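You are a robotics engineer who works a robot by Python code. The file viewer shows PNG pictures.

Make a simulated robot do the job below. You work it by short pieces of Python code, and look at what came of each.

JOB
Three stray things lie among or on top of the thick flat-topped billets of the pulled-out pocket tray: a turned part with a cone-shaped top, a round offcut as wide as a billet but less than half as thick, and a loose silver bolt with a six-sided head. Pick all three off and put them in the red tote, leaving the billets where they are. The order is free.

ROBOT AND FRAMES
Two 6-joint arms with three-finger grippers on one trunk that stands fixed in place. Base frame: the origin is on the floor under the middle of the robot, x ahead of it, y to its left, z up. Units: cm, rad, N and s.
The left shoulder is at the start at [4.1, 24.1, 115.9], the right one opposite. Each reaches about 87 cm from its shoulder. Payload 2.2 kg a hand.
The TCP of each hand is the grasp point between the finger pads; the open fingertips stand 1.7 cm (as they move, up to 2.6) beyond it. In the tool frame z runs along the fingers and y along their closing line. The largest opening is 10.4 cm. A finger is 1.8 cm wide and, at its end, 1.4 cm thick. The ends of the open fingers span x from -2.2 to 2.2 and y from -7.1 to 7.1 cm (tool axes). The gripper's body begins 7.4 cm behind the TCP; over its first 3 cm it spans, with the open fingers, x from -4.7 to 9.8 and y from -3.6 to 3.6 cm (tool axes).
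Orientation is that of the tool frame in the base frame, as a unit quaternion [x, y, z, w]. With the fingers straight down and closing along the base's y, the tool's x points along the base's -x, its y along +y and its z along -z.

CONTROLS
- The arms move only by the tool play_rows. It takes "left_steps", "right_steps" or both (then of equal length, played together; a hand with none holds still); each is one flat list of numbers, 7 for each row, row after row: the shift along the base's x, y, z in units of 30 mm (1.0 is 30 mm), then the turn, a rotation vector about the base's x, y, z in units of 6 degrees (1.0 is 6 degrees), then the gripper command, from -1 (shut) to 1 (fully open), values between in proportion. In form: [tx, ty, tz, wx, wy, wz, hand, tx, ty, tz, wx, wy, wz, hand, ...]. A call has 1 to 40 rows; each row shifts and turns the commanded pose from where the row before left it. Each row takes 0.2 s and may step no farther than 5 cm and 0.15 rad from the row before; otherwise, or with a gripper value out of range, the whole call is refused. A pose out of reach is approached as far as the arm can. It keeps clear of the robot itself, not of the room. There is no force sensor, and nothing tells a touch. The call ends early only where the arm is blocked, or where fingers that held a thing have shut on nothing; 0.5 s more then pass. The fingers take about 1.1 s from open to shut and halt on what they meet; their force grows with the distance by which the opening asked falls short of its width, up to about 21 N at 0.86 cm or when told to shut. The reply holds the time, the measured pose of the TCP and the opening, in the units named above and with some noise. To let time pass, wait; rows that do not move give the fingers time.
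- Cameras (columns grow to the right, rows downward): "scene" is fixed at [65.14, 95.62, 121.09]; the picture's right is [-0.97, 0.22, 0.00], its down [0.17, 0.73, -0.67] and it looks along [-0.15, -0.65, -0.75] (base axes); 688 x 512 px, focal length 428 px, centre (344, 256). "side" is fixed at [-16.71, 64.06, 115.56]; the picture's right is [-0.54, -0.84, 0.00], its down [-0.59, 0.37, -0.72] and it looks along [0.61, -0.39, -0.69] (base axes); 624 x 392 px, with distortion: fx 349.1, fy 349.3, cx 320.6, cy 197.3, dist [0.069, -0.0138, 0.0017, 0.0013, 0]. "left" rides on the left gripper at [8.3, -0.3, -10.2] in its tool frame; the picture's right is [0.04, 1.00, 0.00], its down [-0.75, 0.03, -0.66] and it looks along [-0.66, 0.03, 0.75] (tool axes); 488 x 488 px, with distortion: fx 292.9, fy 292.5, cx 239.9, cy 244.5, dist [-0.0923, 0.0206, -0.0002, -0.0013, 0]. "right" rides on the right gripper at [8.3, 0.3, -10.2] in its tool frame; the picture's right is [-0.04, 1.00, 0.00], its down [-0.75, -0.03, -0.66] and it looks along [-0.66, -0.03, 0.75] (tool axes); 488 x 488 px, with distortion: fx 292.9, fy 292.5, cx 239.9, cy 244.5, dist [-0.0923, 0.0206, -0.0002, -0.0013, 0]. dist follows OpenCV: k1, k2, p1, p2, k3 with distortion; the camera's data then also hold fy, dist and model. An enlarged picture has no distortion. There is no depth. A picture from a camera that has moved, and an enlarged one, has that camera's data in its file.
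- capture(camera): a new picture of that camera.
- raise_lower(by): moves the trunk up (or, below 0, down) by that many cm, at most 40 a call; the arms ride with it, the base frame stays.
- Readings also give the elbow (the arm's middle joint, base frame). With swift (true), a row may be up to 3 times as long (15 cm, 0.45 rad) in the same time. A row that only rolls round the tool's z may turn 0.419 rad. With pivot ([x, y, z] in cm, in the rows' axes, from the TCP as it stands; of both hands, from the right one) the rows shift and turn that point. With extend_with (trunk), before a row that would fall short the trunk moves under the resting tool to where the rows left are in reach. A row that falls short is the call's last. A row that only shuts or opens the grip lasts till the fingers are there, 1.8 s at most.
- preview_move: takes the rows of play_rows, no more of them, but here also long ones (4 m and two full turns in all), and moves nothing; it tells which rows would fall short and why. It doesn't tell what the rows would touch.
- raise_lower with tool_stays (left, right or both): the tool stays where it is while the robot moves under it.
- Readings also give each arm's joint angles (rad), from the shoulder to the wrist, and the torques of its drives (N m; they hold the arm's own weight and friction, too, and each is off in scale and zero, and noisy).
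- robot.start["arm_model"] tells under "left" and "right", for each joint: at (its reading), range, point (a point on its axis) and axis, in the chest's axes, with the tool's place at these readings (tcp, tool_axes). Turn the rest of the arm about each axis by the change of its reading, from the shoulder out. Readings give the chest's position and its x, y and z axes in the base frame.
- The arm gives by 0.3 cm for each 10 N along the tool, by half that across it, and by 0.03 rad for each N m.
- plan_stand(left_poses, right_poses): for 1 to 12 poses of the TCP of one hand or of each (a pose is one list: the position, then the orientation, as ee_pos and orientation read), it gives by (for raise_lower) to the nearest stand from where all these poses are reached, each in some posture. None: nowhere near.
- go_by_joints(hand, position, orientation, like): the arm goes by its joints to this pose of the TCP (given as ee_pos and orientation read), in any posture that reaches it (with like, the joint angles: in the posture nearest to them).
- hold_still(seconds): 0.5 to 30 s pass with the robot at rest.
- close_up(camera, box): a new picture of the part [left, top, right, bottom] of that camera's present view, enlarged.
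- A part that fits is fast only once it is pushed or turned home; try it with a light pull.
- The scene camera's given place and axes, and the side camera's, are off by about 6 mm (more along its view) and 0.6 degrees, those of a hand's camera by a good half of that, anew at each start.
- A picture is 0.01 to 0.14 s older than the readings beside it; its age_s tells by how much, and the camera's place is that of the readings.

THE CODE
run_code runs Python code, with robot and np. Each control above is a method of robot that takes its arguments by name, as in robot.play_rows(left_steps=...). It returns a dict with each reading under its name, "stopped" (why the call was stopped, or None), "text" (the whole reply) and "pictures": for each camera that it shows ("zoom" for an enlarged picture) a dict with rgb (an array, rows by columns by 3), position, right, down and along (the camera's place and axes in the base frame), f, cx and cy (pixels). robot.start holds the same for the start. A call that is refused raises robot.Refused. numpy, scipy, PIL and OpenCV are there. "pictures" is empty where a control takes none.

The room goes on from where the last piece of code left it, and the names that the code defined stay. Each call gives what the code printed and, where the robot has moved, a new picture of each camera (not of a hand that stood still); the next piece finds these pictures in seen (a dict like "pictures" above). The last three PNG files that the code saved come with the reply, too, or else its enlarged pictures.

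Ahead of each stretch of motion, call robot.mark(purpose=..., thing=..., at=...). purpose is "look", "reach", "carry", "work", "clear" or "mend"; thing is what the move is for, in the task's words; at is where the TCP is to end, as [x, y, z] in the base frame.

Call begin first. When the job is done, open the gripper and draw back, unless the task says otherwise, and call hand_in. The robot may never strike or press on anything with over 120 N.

Request:
begin()

```text
The code runs in /workdir/runs/start0.
time_s: 0.0
left_ee_pos: [35.32, 48.91, 82.0]
left_orientation: [0.0, 1.0, 0.0, 0.0]
left_width: 10.39
left_joint angles: [-0.201, 1.429, 0.0, 1.967, 1.332, -1.365, 0.4]
left_joint torques: [9.51, 23.66, 0.24, 1.16, -0.22, -0.11, -0.15]
left_elbow: [5.67, 58.07, 110.33]
right_ee_pos: [62.76, -24.18, 72.32]
right_orientation: [0.0, 1.0, 0.0, 0.001]
right_width: 10.42
right_joint angles: [0.888, 0.0, 0.0, 0.84, 0.0, -1.646, 0.0]
right_joint torques: [20.4, -1.14, 0.45, 8.68, 0.18, 0.09, 0.15]
right_elbow: [31.26, -23.99, 94.32]
trunk travel left (down, up): [-35.2, 38.9]
chest position: [2.1, 0.03, 115.99]
chest axes: [[0.9966, 0.0, -0.0822], [0.0, 1.0, -0.0002], [0.0822, 0.0002, 0.9966]]
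at 0 s; pictures: scene, right, left, side
```

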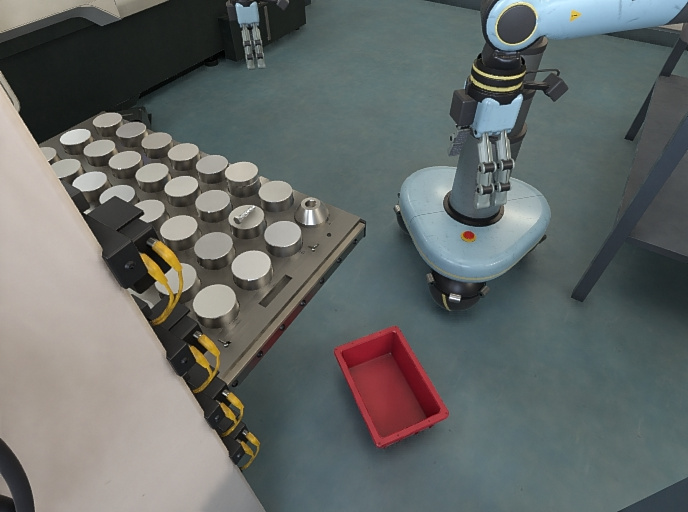

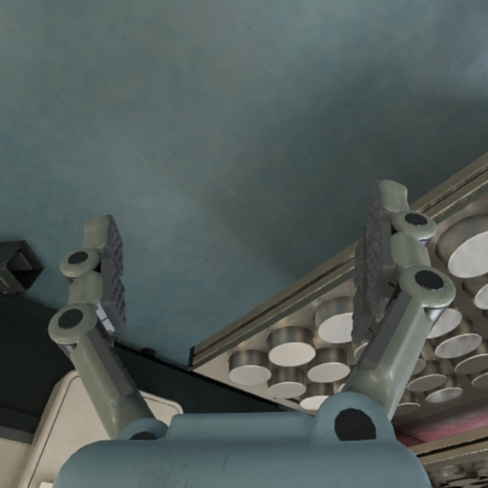

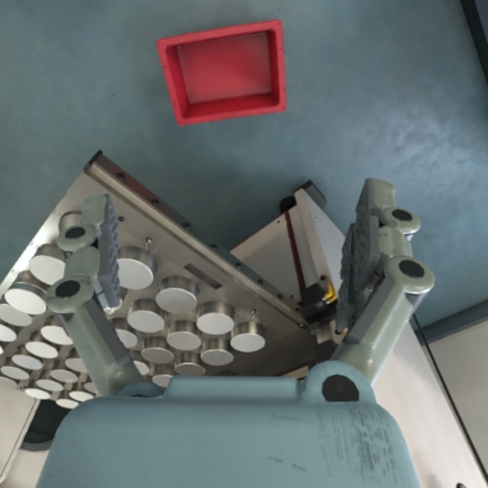

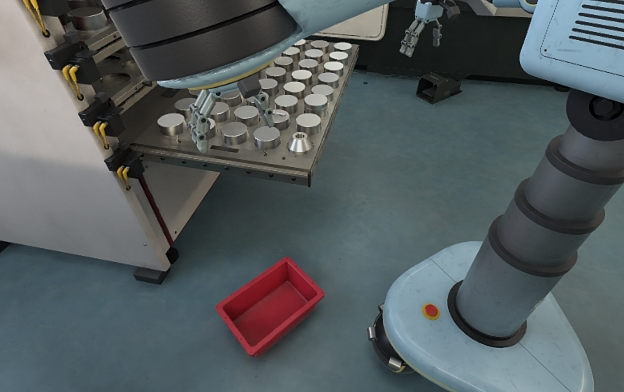

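```python
from PIL import Image
import cv2
print(robot.start.keys())
for k,p in robot.start['pictures'].items():
    print(k,{a:b for a,b in p.items() if a!='rgb'})
print(robot.start['arm_model'])
z1=robot.close_up(camera='scene',box=[170,140,370,340])['pictures']['zoom']
z2=robot.close_up(camera='scene',box=[30,95,230,260])['pictures']['zoom']
z3=robot.close_up(camera='side',box=[150,30,370,190])['pictures']['zoom']
print({a:b for a,b in z1.items() if a!='rgb'}, z1['rgb'].shape)
```

```text
dict_keys(['stopped', 'text', 'time_s', 'left_ee_pos', 'left_orientation', 'left_width', 'left_joint angles', 'left_joint torques', 'left_elbow', 'right_ee_pos', 'right_orientation', 'right_width', 'right_joint angles', 'right_joint torques', 'right_elbow', 'trunk travel left (down, up)', 'chest position', 'chest axes', 'pictures', 'arm_model'])
scene {'position': array([ 65.14,  95.62, 121.09]), 'right': array([-0.975 ,  0.2221,  0.    ]), 'down': array([ 0.1657,  0.7274, -0.6659]), 'along': array([-0.1479, -0.6493, -0.746 ]), 'f': 428.0, 'cx': 344.0, 'cy': 256.0, 'age_s': 0.096}
right {'position': array([ 54.66, -23.82,  82.61]), 'right': array([0.0406, 0.9992, 0.0011]), 'down': array([ 0.7548, -0.0314,  0.6553]), 'along': array([ 0.6548, -0.0259, -0.7554]), 'f': 292.9, 'cx': 239.9, 'cy': 244.5, 'fy': 292.5, 'dist': array([-0.0923,  0.0206, -0.0002, -0.0013,  0.    ]), 'model': 'radial', 'age_s': 0.097}
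left {'position': array([27.05, 48.41, 92.05]), 'right': array([-4.060e-02,  9.992e-01, -6.000e-04]), 'down': array([0.7531, 0.0309, 0.6571]), 'along': array([ 0.6566,  0.0262, -0.7537]), 'f': 292.9, 'cx': 239.9, 'cy': 244.5, 'fy': 292.5, 'dist': array([-0.0923,  0.0206, -0.0002, -0.0013,  0.    ]), 'model': 'radial', 'age_s': 0.102}
side {'position': array([-16.71,  64.06, 115.56]), 'right': array([-0.5383, -0.8428,  0.    ]), 'down': array([-0.5852,  0.3738, -0.7196]), 'along': array([ 0.6065, -0.3874, -0.6944]), 'f': 349.1, 'cx': 320.6, 'cy': 197.3, 'fy': 349.3, 'dist': array([ 0.069 , -0.0138,  0.0017,  0.0013,  0.    ]), 'model': 'radial', 'age_s': 0.099}
{'left': {'at': [-0.20054, 1.43012, 0.0, 1.96611, 1.33204, -1.36415, 0.39985], 'range': [[-1.15192, 2.96706], [-0.40143, 2.56563], [0.0, 0.0], [0.03491, 2.51327], [-2.86234, 2.86234], [-2.00713, 2.00713], [-3.00197, 3.00197]], 'point': [[1.95, 17.0, 0.03], [1.95, 24.1, 0.03], [1.66, 34.29, -1.39], [3.98, 58.08, -5.29], [14.32, 56.99, -7.23], [34.04, 48.78, -10.04], [34.49, 48.78, -15.52]], 'axis': [[0.0, -1.0, -0.0002], [0.9801, 0.0, -0.1987], [0.0, 0.0, 0.0], [-0.1968, -0.1401, -0.9704], [-0.9152, 0.3813, 0.1305], [-0.3883, -0.921, -0.032], [-0.0821, 0.0, 0.9966]], 'slides': [False, False, False, False, False, False, False], 'tcp': [35.78, 48.78, -31.19], 'tool_axes': [[-0.9966, 0.0003, -0.0821], [0.0003, 1.0, 0.0], [0.0821, 0.0, -0.9966]]}, 'right': {'at': [0.8875, 0.0, 0.0, 0.83968, 0.0, -1.6455, 0.0], 'range': [[-1.15192, 2.96706], [-0.40143, 2.56563], [0.0, 0.0], [0.03491, 2.51327], [-2.86234, 2.86234], [-2.00713, 2.00713], [-3.00197, 3.00197]], 'point': [[1.95, -17.04, 0.02], [1.95, -24.14, 0.02], [9.94, -24.14, -6.48], [30.5, -24.14, -19.28], [40.98, -24.13, -20.7], [62.26, -24.13, -17.33], [62.71, -24.13, -22.82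]], 'axis': [[0.0, -1.0, -0.0002], [-0.631, 0.0001, -0.7758], [0.0, 0.0, 0.0], [0.0, -1.0, -0.0002], [0.9877, 0.0, 0.1562], [0.0, -1.0, -0.0001], [0.082, 0.0001, -0.9966]], 'slides': [False, False, False, False, False, False, False], 'tcp': [64.0, -24.13, -38.48], 'tool_axes': [[-0.9966, 0.0, -0.082], [0.0, 1.0, 0.0001], [0.082, 0.0001, -0.9966]]}}
{'position': array([ 65.14,  95.62, 121.09]), 'right': array([-0.975 ,  0.2221,  0.    ]), 'down': array([ 0.1657,  0.7274, -0.6659]), 'along': array([-0.1479, -0.6493, -0.746 ]), 'f': 1095.8, 'cx': 533.4, 'cy': 297.0, 'age_s': 0.096} (512, 688, 3)
at 0 s; pictures: 002_zoom.png, 003_zoom.png, 004_zoom.png
```

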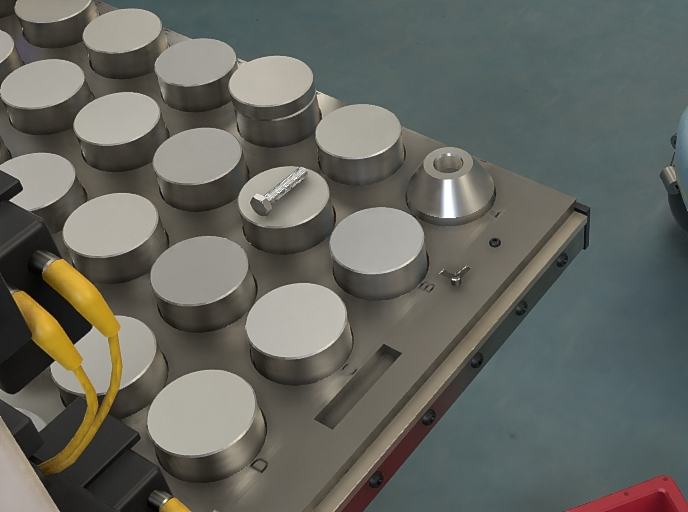

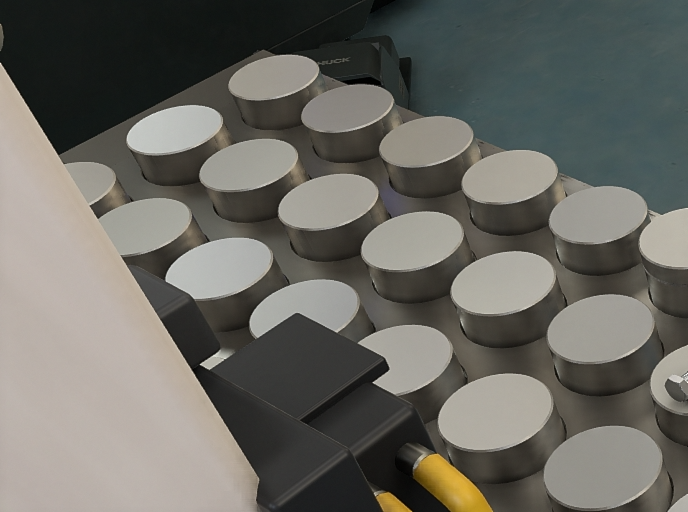

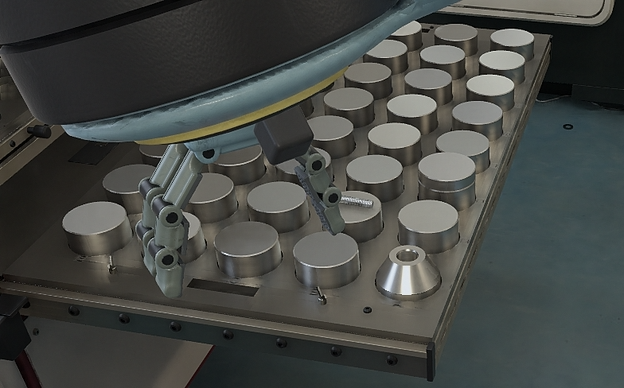

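```python
zs=robot.close_up(camera='scene',box=[218,152,338,242])['pictures']['zoom']
zd=robot.close_up(camera='side',box=[240,85,354,157])['pictures']['zoom']
zl=robot.close_up(camera='left',box=[0,180,180,360])['pictures']['zoom']
for z in (zs,zd,zl): print({a:b for a,b in z.items() if a!='rgb'}, z['rgb'].shape)
for n,z in (('zs',zs),('zd',zd),('zl',zl)):
    im=Image.fromarray(z['rgb']); im.resize((im.width*2,im.height*2),Image.LANCZOS).save(n+'.png')
```

```text
{'position': array([ 65.14,  95.62, 121.09]), 'right': array([-0.975 ,  0.2221,  0.    ]), 'down': array([ 0.1657,  0.7274, -0.6659]), 'along': array([-0.1479, -0.6493, -0.746 ]), 'f': 2435.1, 'cx': 719.5, 'cy': 591.6, 'age_s': 0.096} (512, 688, 3)
{'position': array([-16.71,  64.06, 115.56]), 'right': array([-0.5383, -0.8428,  0.    ]), 'down': array([-0.5852,  0.3738, -0.7196]), 'along': array([ 0.6065, -0.3874, -0.6944]), 'f': 1896.5, 'cx': 439.6, 'cy': 606.5, 'age_s': 0.099} (388, 624, 3)
{'position': array([27.05, 48.41, 92.05]), 'right': array([-4.060e-02,  9.992e-01, -6.000e-04]), 'down': array([0.7531, 0.0309, 0.6571]), 'along': array([ 0.6566,  0.0262, -0.7537]), 'f': 727.1, 'cx': 637.2, 'cy': 175.0, 'age_s': 0.102} (488, 488, 3)
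at 0 s; pictures: zs.png, zd.png, zl.png
```

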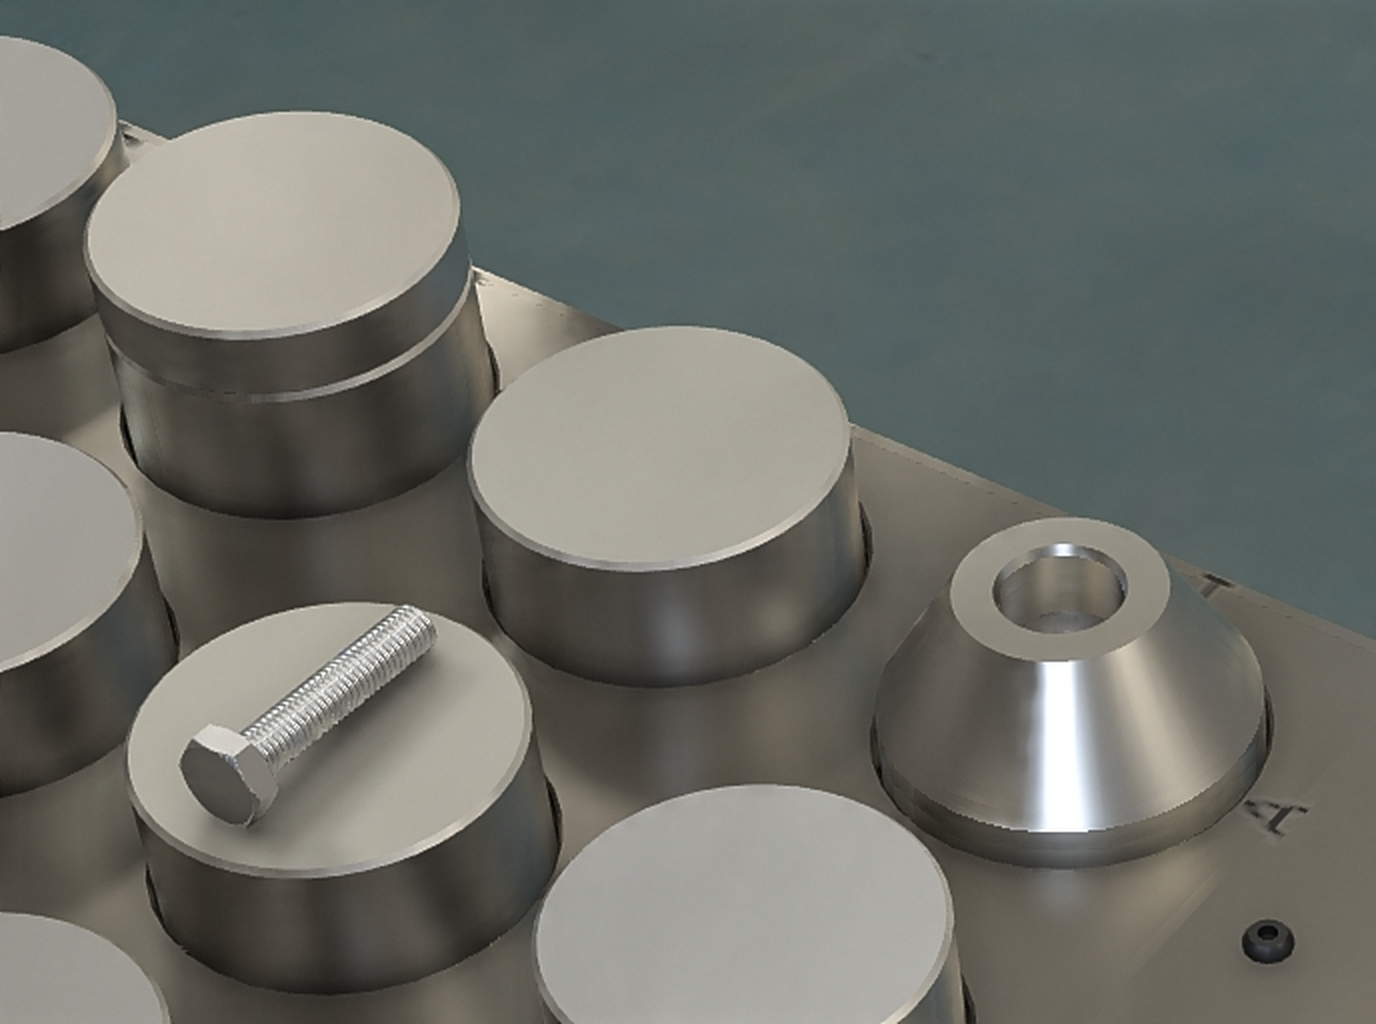

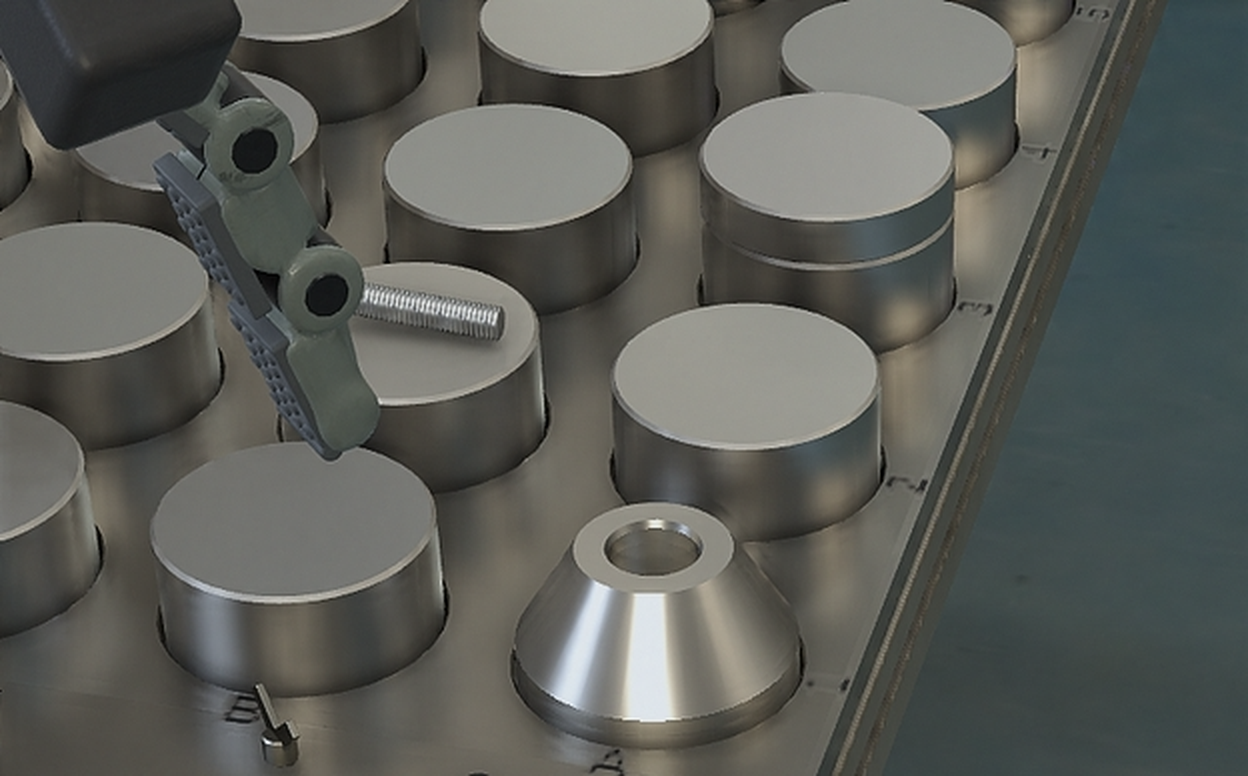

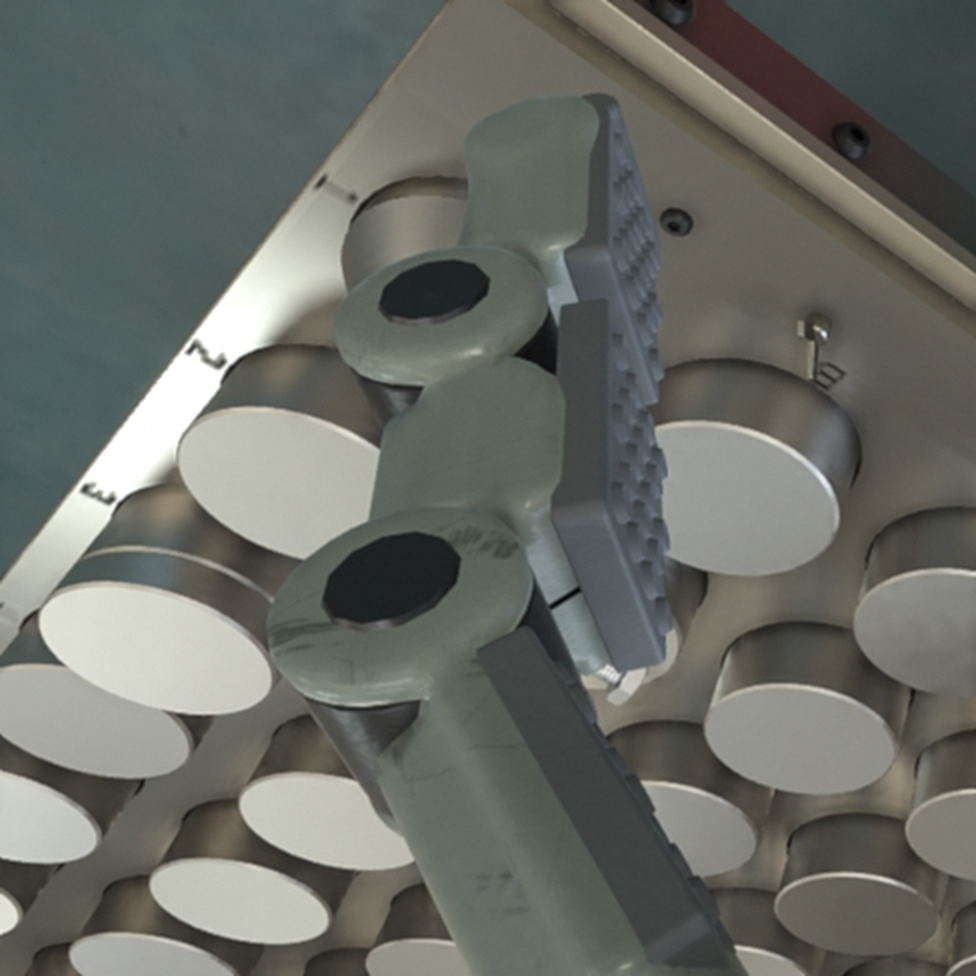

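```python
from scipy.spatial.transform import Rotation as Rot
from scipy.optimize import least_squares
np.set_printoptions(precision=2,suppress=True)
def ray(c,u,v):
    fy=c.get('fy',c['f'])
    if 'dist' in c:
        K=np.array([[c['f'],0,c['cx']],[0,fy,c['cy']],[0,0,1]])
        x,y=cv2.undistortPoints(np.array([[[u,v]]],float),K,np.array(c['dist'],float))[0,0]
    else: x,y=(u-c['cx'])/c['f'],(v-c['cy'])/fy
    d=np.array(c['right'])*x+np.array(c['down'])*y+np.array(c['along'])
    return np.array(c['position'],float),d/np.linalg.norm(d)
def proj(c,P):
    P=np.atleast_2d(P)-np.array(c['position'])
    x=P@np.array(c['right']);y=P@np.array(c['down']);z=P@np.array(c['along'])
    x=x/z;y=y/z
    if 'dist' in c:
        k1,k2,p1,p2,k3=c['dist'];r2=x*x+y*y;k=1+k1*r2+k2*r2*r2+k3*r2**3
        x,y=x*k+2*p1*x*y+p2*(r2+2*x*x),y*k+p1*(r2+2*y*y)+2*p2*x*y
    return np.stack([x*c['f']+c['cx'],y*c.get('fy',c['f'])+c['cy']],1)
def tri(*obs):
    A=np.zeros((3,3));b=np.zeros(3);rs=[ray(*o) for o in obs]
    for o,d in rs:
        M=np.eye(3)-np.outer(d,d);A+=M;b+=M@o
    p=np.linalg.solve(A,b)
    return p,np.array([np.linalg.norm(np.cross(p-o,d)) for o,d in rs])
def onz(c,u,v,z):
    o,d=ray(c,u,v);return o+d*(z-o[2])/d[2]
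h=lambda c,u,v:(c,u/2,v/2)
print('cone top',tri(h(zs,1060,589),h(zd,653,547)))
print('A2',tri(h(zs,659,446),h(zd,746,375)),tri(h(zs,659,446),h(zd,746,375),h(zl,300,484)))
print('offcut',tri(h(zs,273,222),h(zd,827,156)),tri(h(zs,273,222),h(zd,827,156),h(zl,157,648)))
print('B1',tri(h(zs,742,927),h(zd,294,520)),tri(h(zs,742,927),h(zd,294,520),h(zl,724,498)))
print('screw',tri(h(zs,1268,935),h(zl,675,225)))
print('bolt tip',tri(h(zs,420,623),h(zd,500,323)))
S=robot.start['pictures']
print('tote',tri((S['scene'],396,326),(S['side'],324,294),(S['left'],158,40)))
print('tote',tri((S['scene'],335,349),(S['side'],287,257),(S['left'],178,125)))
print('tote',tri((S['scene'],379,447),(S['side'],215,306),(S['left'],286,110)))
print('tote',tri((S['scene'],448,415),(S['side'],252,357),(S['left'],282,20)))
```

```text
cone top (array([56.57, 24.48, 59.04]), array([0.43, 0.43]))
A2 (array([63.57, 17.45, 58.21]), array([0.45, 0.45])) (array([63.59, 17.4 , 58.28]), array([0.53, 0.36, 0.17]))
offcut (array([70.52, 10.39, 59.72]), array([0.44, 0.44])) (array([70.53, 10.43, 59.86]), array([0.54, 0.36, 0.21]))
B1 (array([63.72, 31.46, 58.32]), array([0.47, 0.47])) (array([63.74, 31.39, 58.33]), array([0.52, 0.42, 0.11]))
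screw (array([54.03, 31.37, 55.71]), array([0.39, 0.39]))
bolt tip (array([68.69, 22.47, 58.88]), array([0.47, 0.47]))
tote (array([34.55, 29.97, 11.  ]), array([0.78, 0.35, 0.52]))
tote (array([54.34, 33.28, 11.16]), array([1.12, 0.33, 0.81]))
tote (array([49.5 , 62.19, 11.34]), array([1.27, 0.76, 0.65]))
tote (array([29.41, 58.57, 10.07]), array([0.82, 0.43, 0.4 ]))
at 0 s; pictures: none, as the robot has not moved
```

```python
g1=robot.close_up(camera='scene',box=[420,60,580,220])['pictures']['zoom']
g2=robot.close_up(camera='side',box=[175,70,295,160])['pictures']['zoom']
g3=robot.close_up(camera='side',box=[380,0,480,65])['pictures']['zoom']
for n,z in (('g1',g1),('g2',g2),('g3',g3)):
    im=Image.fromarray(z['rgb']); im.resize((im.width*2,im.height*2),Image.LANCZOS).save(n+'.png')
```

```text
at 0 s; pictures: g1.png, g2.png, g3.png
```

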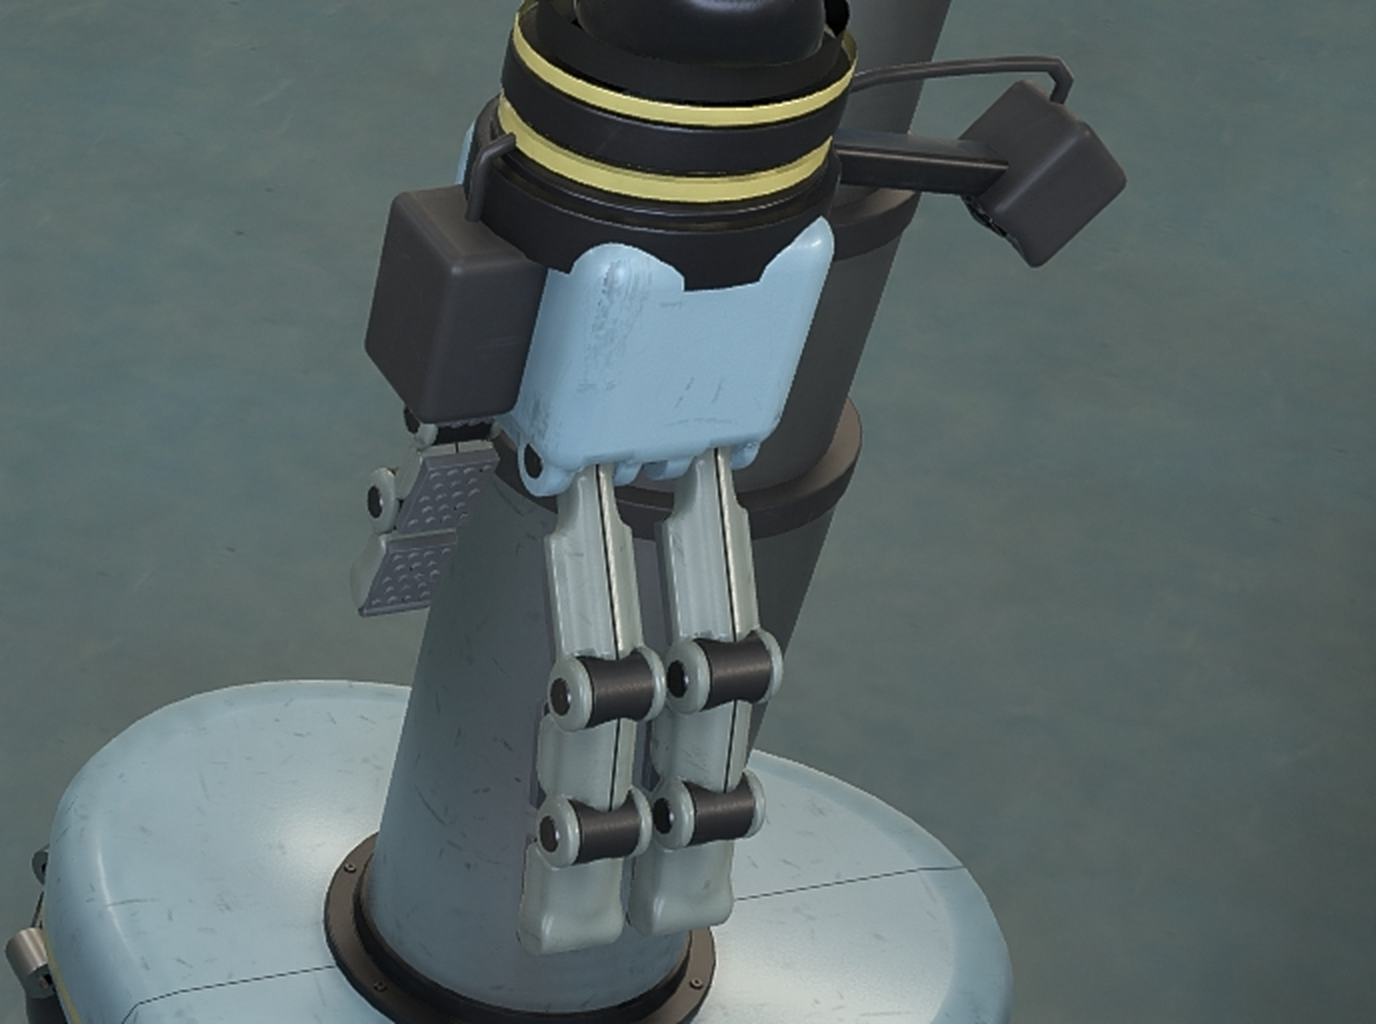

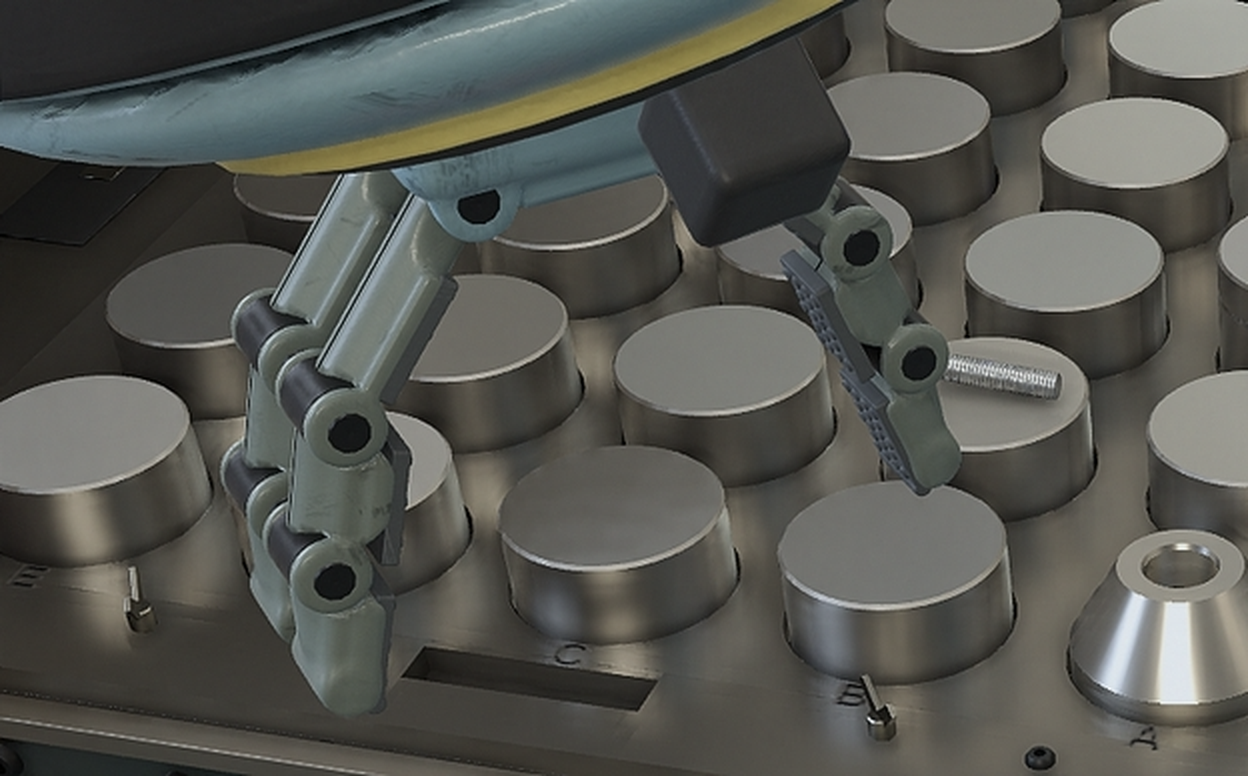

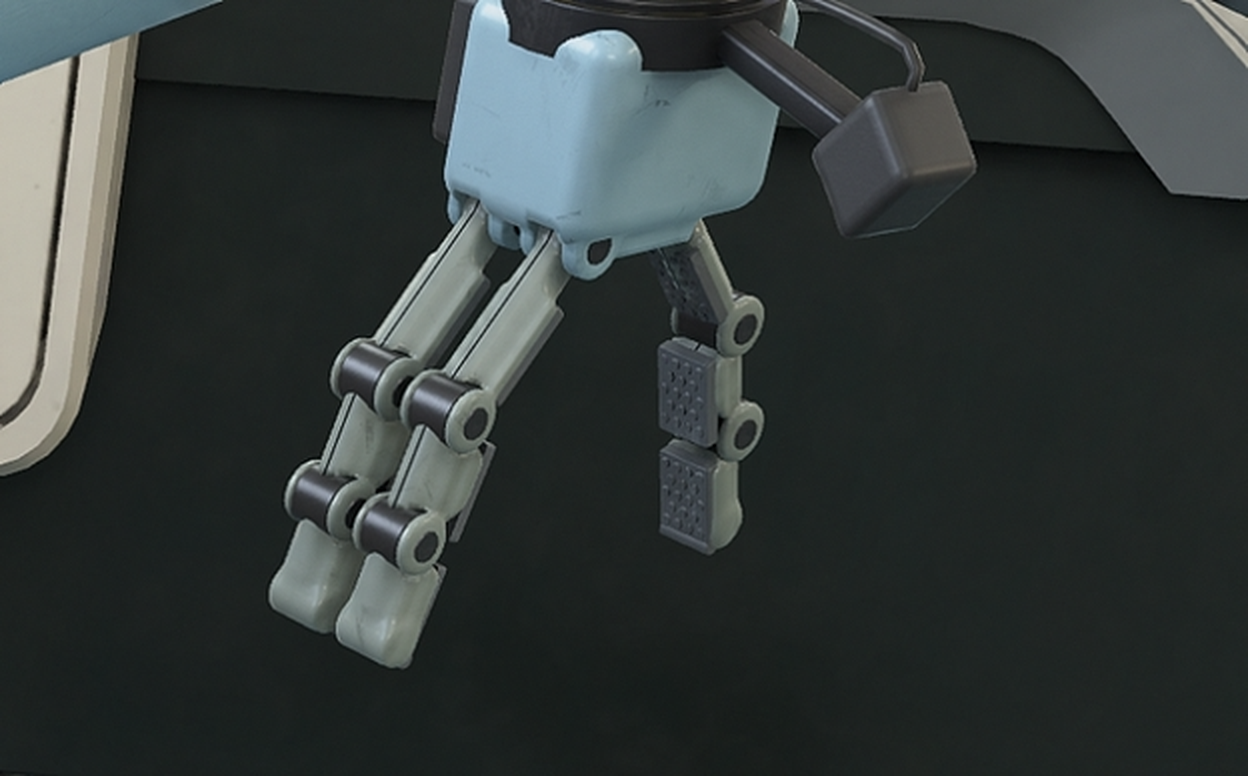

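```python
def toolR(r,hand='left'): return Rot.from_quat(r[hand+'_orientation']).as_matrix(), np.array(r[hand+'_ee_pos'])
R0,p0=toolR(robot.start)
def on_toolx(c,u,v,x,R,p):
    o,d=ray(c,u,v);o=R.T@(o-p);d=R.T@d
    return o+d*(x-o[0])/d[0]
for n,uv,x in (('piv',(340,387),2.5),('k1',(411,268),2.2),('k2',(402,215),2.2),('sk1',(68,289),1.0),('sk2',(75,233),1.0)):
    print(n,on_toolx(S['left'],*uv,x,R0,p0))
for n,a,b in (('piv',(340,387),(479,207)),('k1',(411,268),(348,434)),('k2',(402,215),(334,581)),('sk1',(68,289),(861,246)),('sk2',(75,233),(918,363))):
    P,e=tri((S['left'],*a),h(g2,*b)); print(n,R0.T@(P-p0),e)
for n,uv,x in (('pad tip in',(612,96),0.9),('pad tip out',(585,94),0.9),('pad top',(609,250),0.9),('pad2 lo',(608,300),0.9),('pad2 hi',(608,505),0.9),('sk1',(391,580),1.0),('sk2',(434,291),1.0)):
    print(n,on_toolx(*h(zl,*uv),x,R0,p0))

from scipy.ndimage import map_coordinates, gaussian_filter
def circ(c,r,a0=0,a1=360,n=72):
    t=np.radians(np.linspace(a0,a1,n));return np.array(c)+r*np.stack([np.cos(t),np.sin(t),0*t],1)
def fitc(c,pts,z,s=2):
    P=np.array([onz(c,u/s,v/s,z) for u,v in pts])
    r=least_squares(lambda q:np.linalg.norm(P[:,:2]-q[:2],axis=1)-q[2],[*P[:,:2].mean(0),3])
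    return r.x,np.abs(r.fun).max()
print('A2',fitc(zs,[(467,465),(680,325),(852,436),(640,572),(520,540),(790,520),(540,366),(800,360)],58.2))
print('off',fitc(zs,[(85,245),(300,110),(462,205),(250,339),(140,315),(400,293),(160,150),(410,140)],59.7))
print('cone top',fitc(zs,[(950,594),(1062,517),(1170,585),(1058,660)],59.04))
for z in (55.5,56,56.5):print('cone sh',z,fitc(zs,[(876,720),(930,797),(1060,832),(1200,792),(1267,700)],z))
for z in (54.5,55,55.5):print('cone pocket',z,fitc(zs,[(870,738),(930,832),(1060,869),(1200,830),(1274,718)],z))
for z in (54.5,55,55.5):print('A2 pocket',z,fitc(zs,[(482,582),(550,661),(670,687),(800,651),(873,545)],z))
for z in (58,58.2,58.5):print('A3 top',z,fitc(zs,[(104,335),(170,386),(255,401),(400,366),(472,275)],z))
```

```text
piv [ 2.5   1.73 -7.66]
k1 [ 2.2   5.03 -3.94]
k2 [ 2.2   5.99 -1.06]
sk1 [ 1.   -5.72 -4.14]
sk2 [ 1.   -6.69 -1.32]
piv [ 2.35  1.75 -7.74] [0.13 0.13]
k1 [ 2.33  4.89 -4.24] [0.12 0.12]
k2 [ 2.36  5.81 -1.47] [0.12 0.12]
sk1 [ 0.97 -5.79 -4.22] [0.11 0.11]
sk2 [ 1.1  -6.66 -1.48] [0.07 0.07]
pad tip in [ 0.9  -6.39  1.72]
pad tip out [ 0.9  -6.64  1.74]
pad top [ 0.9  -5.62 -0.61]
pad2 lo [ 0.9  -5.41 -1.24]
pad2 hi [ 0.9  -4.68 -3.38]
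sk1 [ 1.   -5.73 -4.15]
sk2 [ 1.   -6.68 -1.32]
A2 (array([63.5 , 18.11,  3.77]), np.float64(0.13085236362797747))
off (array([70.4 , 11.13,  3.77]), np.float64(0.08332617699715117))
cone top (array([56.52, 25.07,  2.08]), np.float64(0.021916780963390003))
cone sh 55.5 (array([56.38, 24.25,  3.89]), np.float64(0.033932770553994906))
cone sh 56 (array([56.44, 24.79,  3.86]), np.float64(0.033674097208596265))
cone sh 56.5 (array([56.51, 25.34,  3.83]), np.float64(0.03341542383907781))
cone pocket 54.5 (array([56.37, 24.08,  4.03]), np.float64(0.03791937509821164))
cone pocket 55 (array([56.44, 24.62,  4.  ]), np.float64(0.037634652380571065))
cone pocket 55.5 (array([56.51, 25.15,  3.97]), np.float64(0.03734992956332217))
A2 pocket 54.5 (array([63.41, 17.15,  4.03]), np.float64(0.05238829043218063))
A2 pocket 55 (array([63.43, 17.74,  4.  ]), np.float64(0.051994925911941436))
A2 pocket 55.5 (array([63.44, 18.33,  3.97]), np.float64(0.05160156132156146))
A3 top 58 (array([70.44, 10.9 ,  3.86]), np.float64(0.025767157461420886))
A3 top 58.2 (array([70.42, 11.17,  3.85]), np.float64(0.02568547363849083))
A3 top 58.5 (array([70.4 , 11.58,  3.83]), np.float64(0.02556294797072356))
at 0 s; pictures: none, as the robot has not moved
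```

```python
def Rdown(yaw,tilt=0,tdir=0):
    # yaw (deg) about base z from the start orientation; tilt: fingers lean toward azimuth tdir
    R=Rot.from_euler('z',yaw,degrees=True)*Rot.from_quat([0,1,0,0])
    a=np.radians(tdir);ax=np.array([np.sin(a),-np.cos(a),0])
    return Rot.from_rotvec(ax*np.radians(tilt))*R
def pose(p,R): return [float(x) for x in list(p)+list(R.as_quat())]
def ps(*poses):
    try:
        r=robot.plan_stand(left_poses=list(poses));return r['text']
    except robot.Refused as e: return 'REF '+str(e)
cone=pose([56.6,24.5,58],Rdown(0));off=pose([70.5,10.4,61],Rdown(0));bolt=pose([70.7,24.4,61],Rdown(45))
for n,p in (('cone',cone),('off',off),('bolt',bolt)): print(n,ps(p))
for yaw in (0,10,100,-80):
    t=pose([42,46,3],Rdown(yaw));print('tote',yaw,ps(t))
t=pose([42,46,3],Rdown(10))
print('all',ps(cone,off,bolt,t))
t1=robot.close_up(camera='scene',box=[310,315,480,455])['pictures']['zoom']
t2=robot.close_up(camera='side',box=[190,250,350,365])['pictures']['zoom']
t3=robot.close_up(camera='left',box=[145,0,300,155])['pictures']['zoom']
for n,z in (('t1',t1),('t2',t2),('t3',t3)):
    im=Image.fromarray(z['rgb']); im.resize((im.width*2,im.height*2),Image.LANCZOS).save(n+'.png')
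```

```text
cone by: -10.0
off by: None
bolt by: None
tote 0 by: None
tote 10 by: None
tote 100 by: None
tote -80 by: None
all by: None
at 0 s; pictures: scene, side, t1.png, t2.png, t3.png
```

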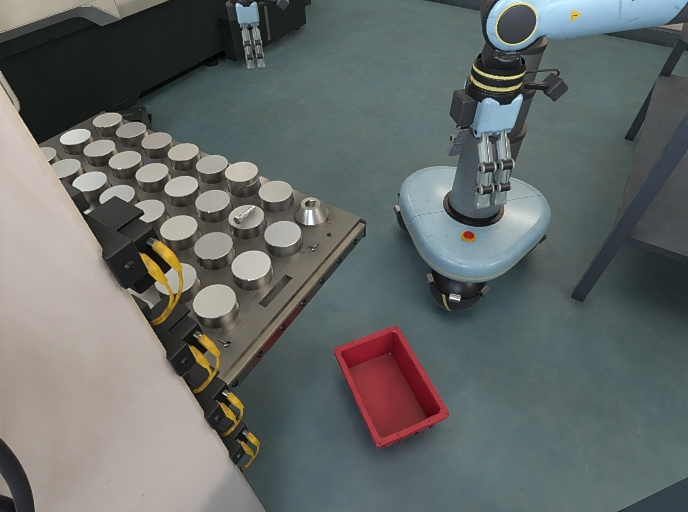

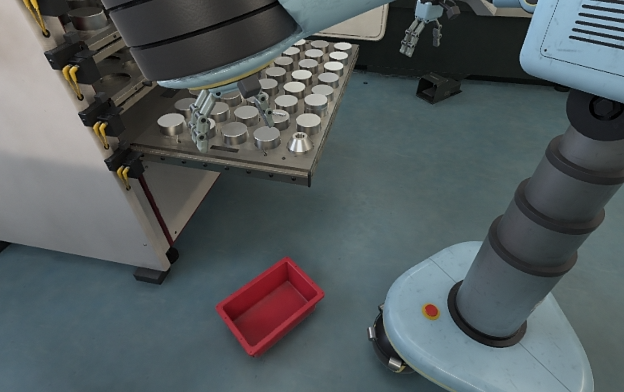

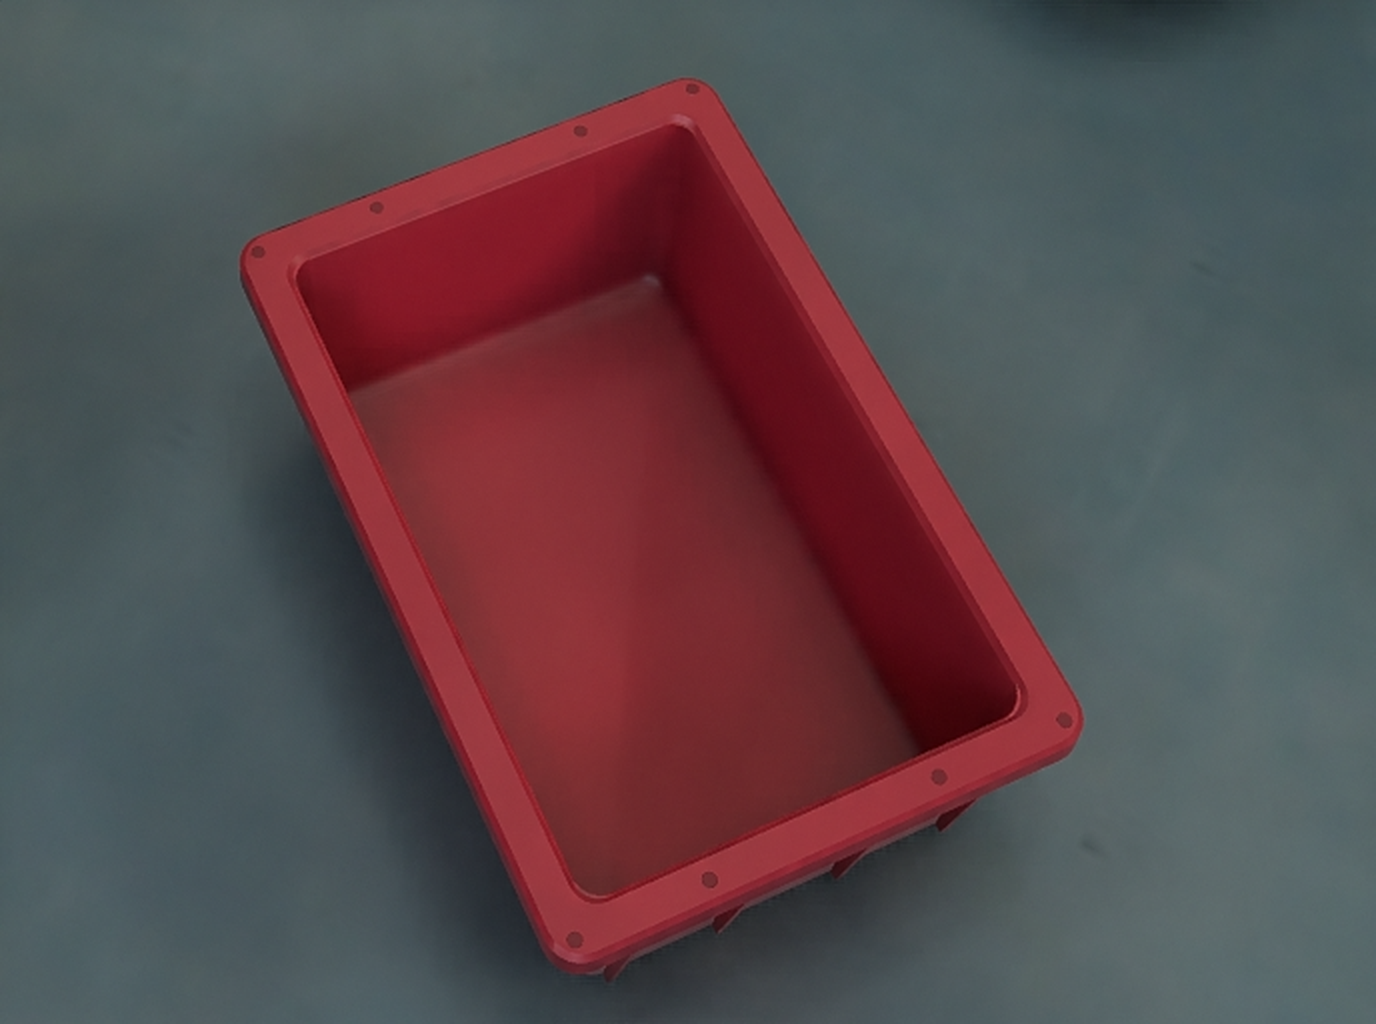

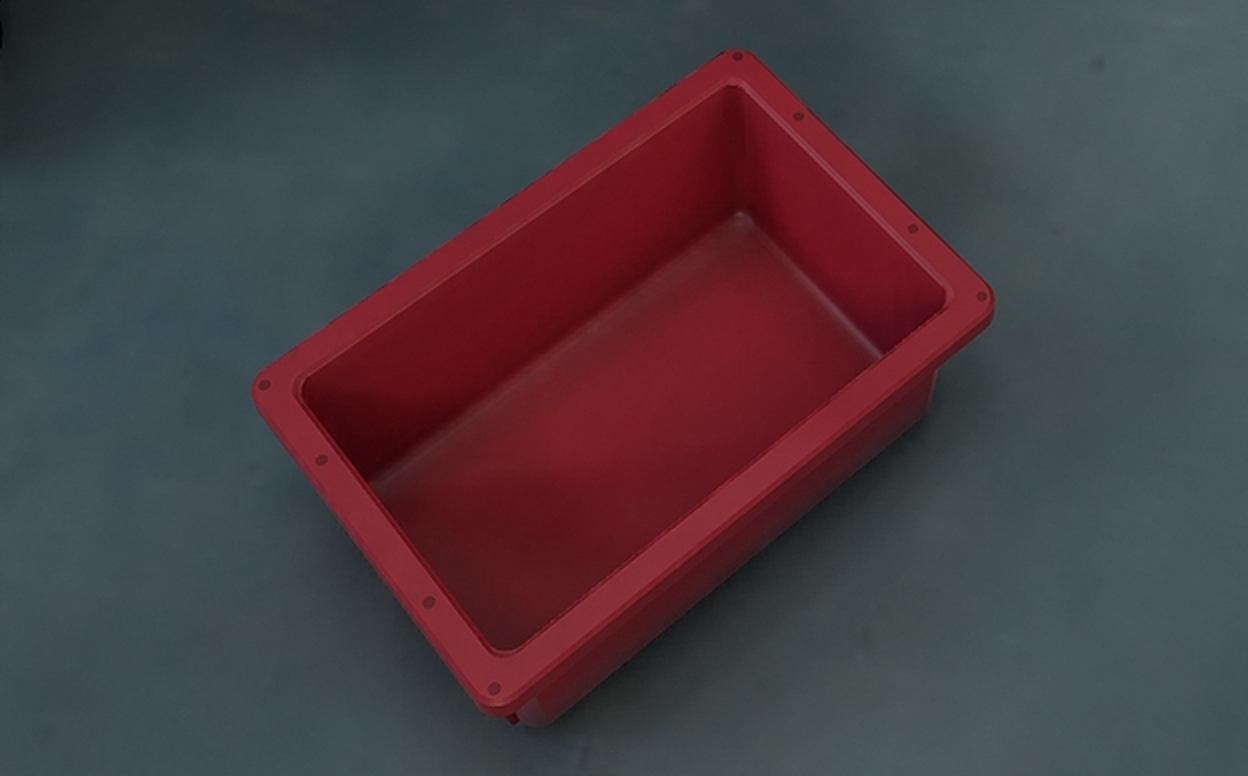

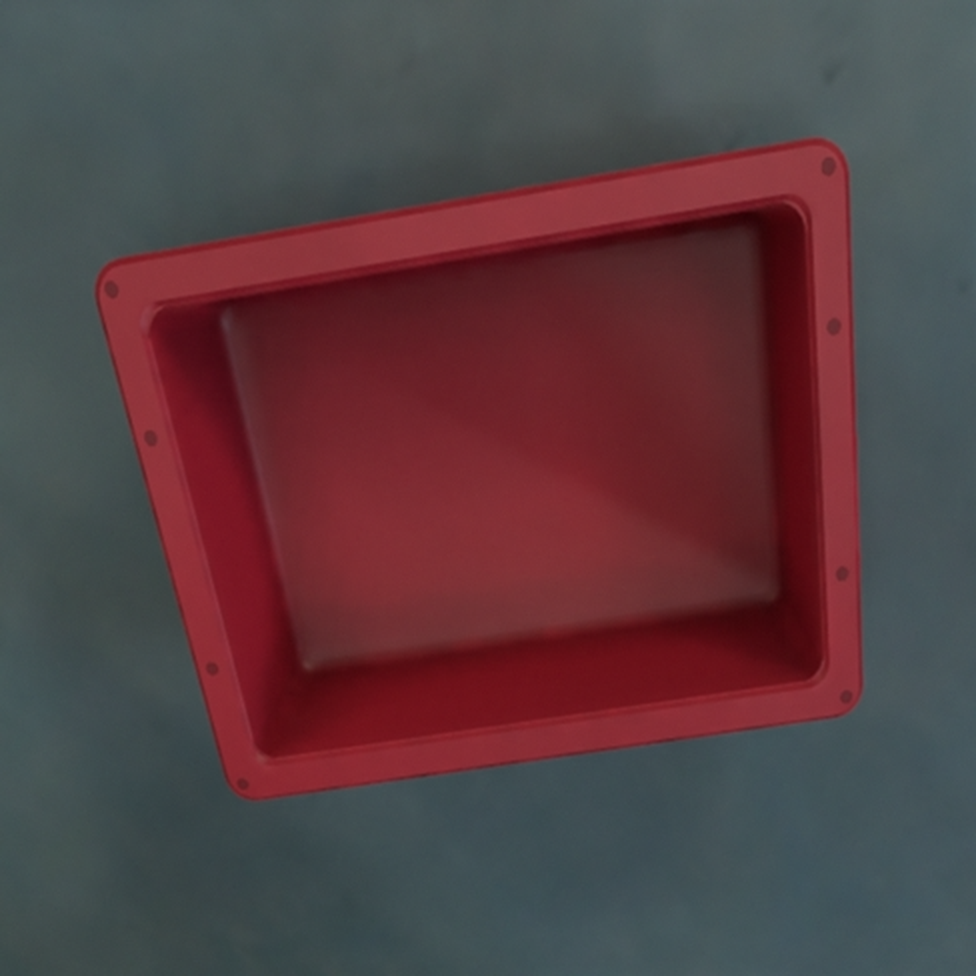

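```python
import time
tote_obs=[((692,89),(981,296),(111,289)),((258,252),(737,57),(243,784)),((574,940),(264,385),(846,696)),((1064,720),(494,688),(828,166))]
for a,b,c in tote_obs: print(tri(h(t1,*a),h(t2,*b),h(t3,*c)))
print('bottom',tri(h(t1,655,278),h(t3,224,314)),tri(h(t2,741,214),h(t3,306,669)))
for uv in ((148,312),(262,760),(823,679),(805,203)): print('inner',onz(*h(t3,*uv),11.5))
for uv in ((224,314),(306,669),(779,598),(758,222)): print('floor',onz(*h(t3,*uv),0.5))
T=time.time()
for tilt in (5,10,15,20):
    print(tilt,'off',ps(pose([70.5,10.4,61],Rdown(0,tilt,-10))),'bolt',ps(pose([70.7,24.4,61],Rdown(45,tilt,0))))
for z in (6,9,12,15,20):
    print(z,[ (tilt,ps(pose([42,44,z],Rdown(10,tilt,25)))) for tilt in (0,15,30)])
print(time.time()-T)
```

```text
(array([35.04, 30.33, 11.29]), array([0.99, 0.34, 0.7 ]))
(array([53.93, 33.58, 11.15]), array([1.01, 0.43, 0.61]))
(array([49.1 , 61.5 , 11.11]), array([1.11, 0.61, 0.67]))
(array([30.19, 58.21, 11.28]), array([1.12, 0.52, 0.76]))
bottom (array([36.52, 32.7 , -0.05]), array([0.92, 0.92])) (array([51.79, 34.97,  1.03]), array([0.17, 0.17]))
inner [35.95 31.06 11.5 ]
inner [52.92 34.05 11.5 ]
inner [48.37 59.63 11.5 ]
inner [31.47 56.71 11.5 ]
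floor [37.1  32.11  0.5 ]
floor [51.89 34.73  0.5 ]
floor [47.64 58.49  0.5 ]
floor [32.82 55.86  0.5 ]
5 off by: -20.0 bolt by: -20.0
10 off by: -30.0 bolt by: -20.0
15 off by: -30.0 bolt by: -30.0
20 off by: -30.0 bolt by: -30.0
6 [(0, 'by: None'), (15, 'by: None'), (30, 'by: None')]
9 [(0, 'by: None'), (15, 'by: None'), (30, 'by: None')]
12 [(0, 'by: None'), (15, 'by: -30.0'), (30, 'by: -30.0')]
15 [(0, 'by: -30.0'), (15, 'by: -30.0'), (30, 'by: -30.0')]
20 [(0, 'by: -30.0'), (15, 'by: -30.0'), (30, 'by: -30.0')]
3.0169081687927246
at 0 s; pictures: scene, side
```

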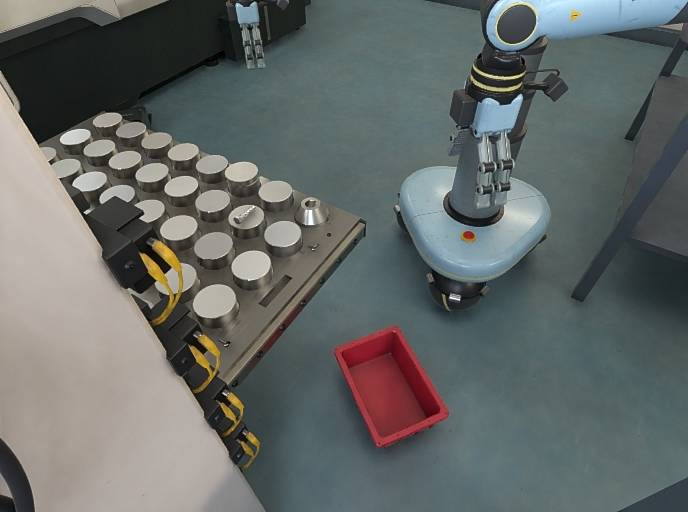

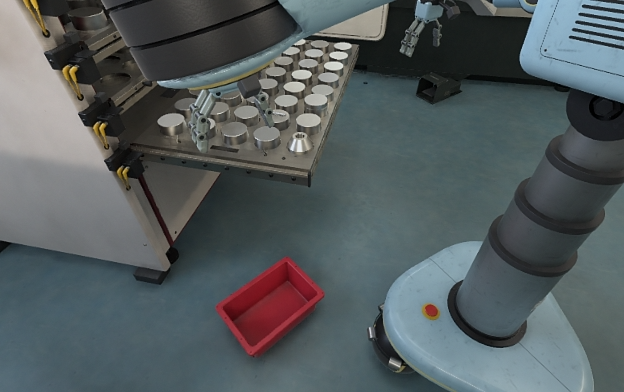

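```python
AM=robot.start['arm_model']
def fk(q,hand='left',pts=False):
    m=AM[hand];R=np.eye(3);t=np.zeros(3);P=[]
    for i in range(7):
        a=np.array(m['axis'][i]);p=np.array(m['point'][i]);P.append(R@p+t)
        if np.linalg.norm(a)<.5: continue
        Ri=Rot.from_rotvec(a/np.linalg.norm(a)*(q[i]-m['at'][i])).as_matrix()
        t=t+R@(p-Ri@p);R=R@Ri
    tcp=R@np.array(m['tcp'])+t;Rt=R@np.array(m['tool_axes']).T
    return (tcp,Rt,np.array(P)) if pts else (tcp,Rt)
def chest(r): return np.array(r['chest position']),np.array(r['chest axes']).T
C0=chest(robot.start)
q0=np.array(robot.start['left_joint angles'])
p,R=fk(q0);print(C0[0]+C0[1]@p,C0[1]@R)
idx=[0,1,3,4,5,6]
def ik(p,R,C,qi,hand='left'):
    rg=np.array(AM[hand]['range'])[idx]
    Rm=R.as_matrix()
    def f(x):
        q=np.zeros(7);q[idx]=x;pp,RR=fk(q,hand)
        return np.r_[C[0]+C[1]@pp-p,20*Rot.from_matrix(C[1]@RR@Rm.T).as_rotvec()]
    r=least_squares(f,np.clip(np.array(qi)[idx],rg[:,0]+1e-3,rg[:,1]-1e-3),bounds=(rg[:,0],rg[:,1]))
    q=np.zeros(7);q[idx]=r.x;return q,np.linalg.norm(r.fun)
def by(p,R):
    return robot.plan_stand(left_poses=[pose(p,R)])['by']
def bis(f,lo,hi,n=7):
    for _ in range(n):
        m=(lo+hi)/2
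        if f(m): lo=m
        else: hi=m
    return lo
W=[]
for xy in ((42,44),(38,38),(30,50),(50,30),(15,55),(60,24),(0,55)):
    z=bis(lambda z:by([*xy,z],Rdown(10)) is not None,45,-10,9);print(xy,z);W.append([*xy,z+21.22])
W=np.array(W)
r=least_squares(lambda s:np.linalg.norm(W-[s[0],24.1,s[1]],axis=1)-s[2],[4,86,66]);print(r.x,r.fun)
for z in (55,61,66,75,85,95):
    x=bis(lambda x:by([x,24.1,z],Rdown(0)) is not None,60,80,8);print(z,x,by([x,24.1,z],Rdown(0)))
```

```text
[35.15 48.75 81.92] [[-1.  0. -0.]
 [ 0.  1. -0.]
 [ 0. -0. -1.]]
(42, 44) 12.34375
(38, 38) 8.369140625
(30, 50) 9.55078125
(50, 30) 14.0625
(15, 55) 9.3359375
(60, 24) 23.193359375
(0, 55) 10.625
[12.23 85.07 62.74] [-0.01 -0.01 -0.01  0.03 -0.01 -0.01  0.01]
55 68.75 -20.0
61 75.0 -30.0
66 71.171875 -20.0
75 68.28125 -10.0
85 66.328125 0.0
95 65.078125 10.0
at 0 s; pictures: scene, side
```

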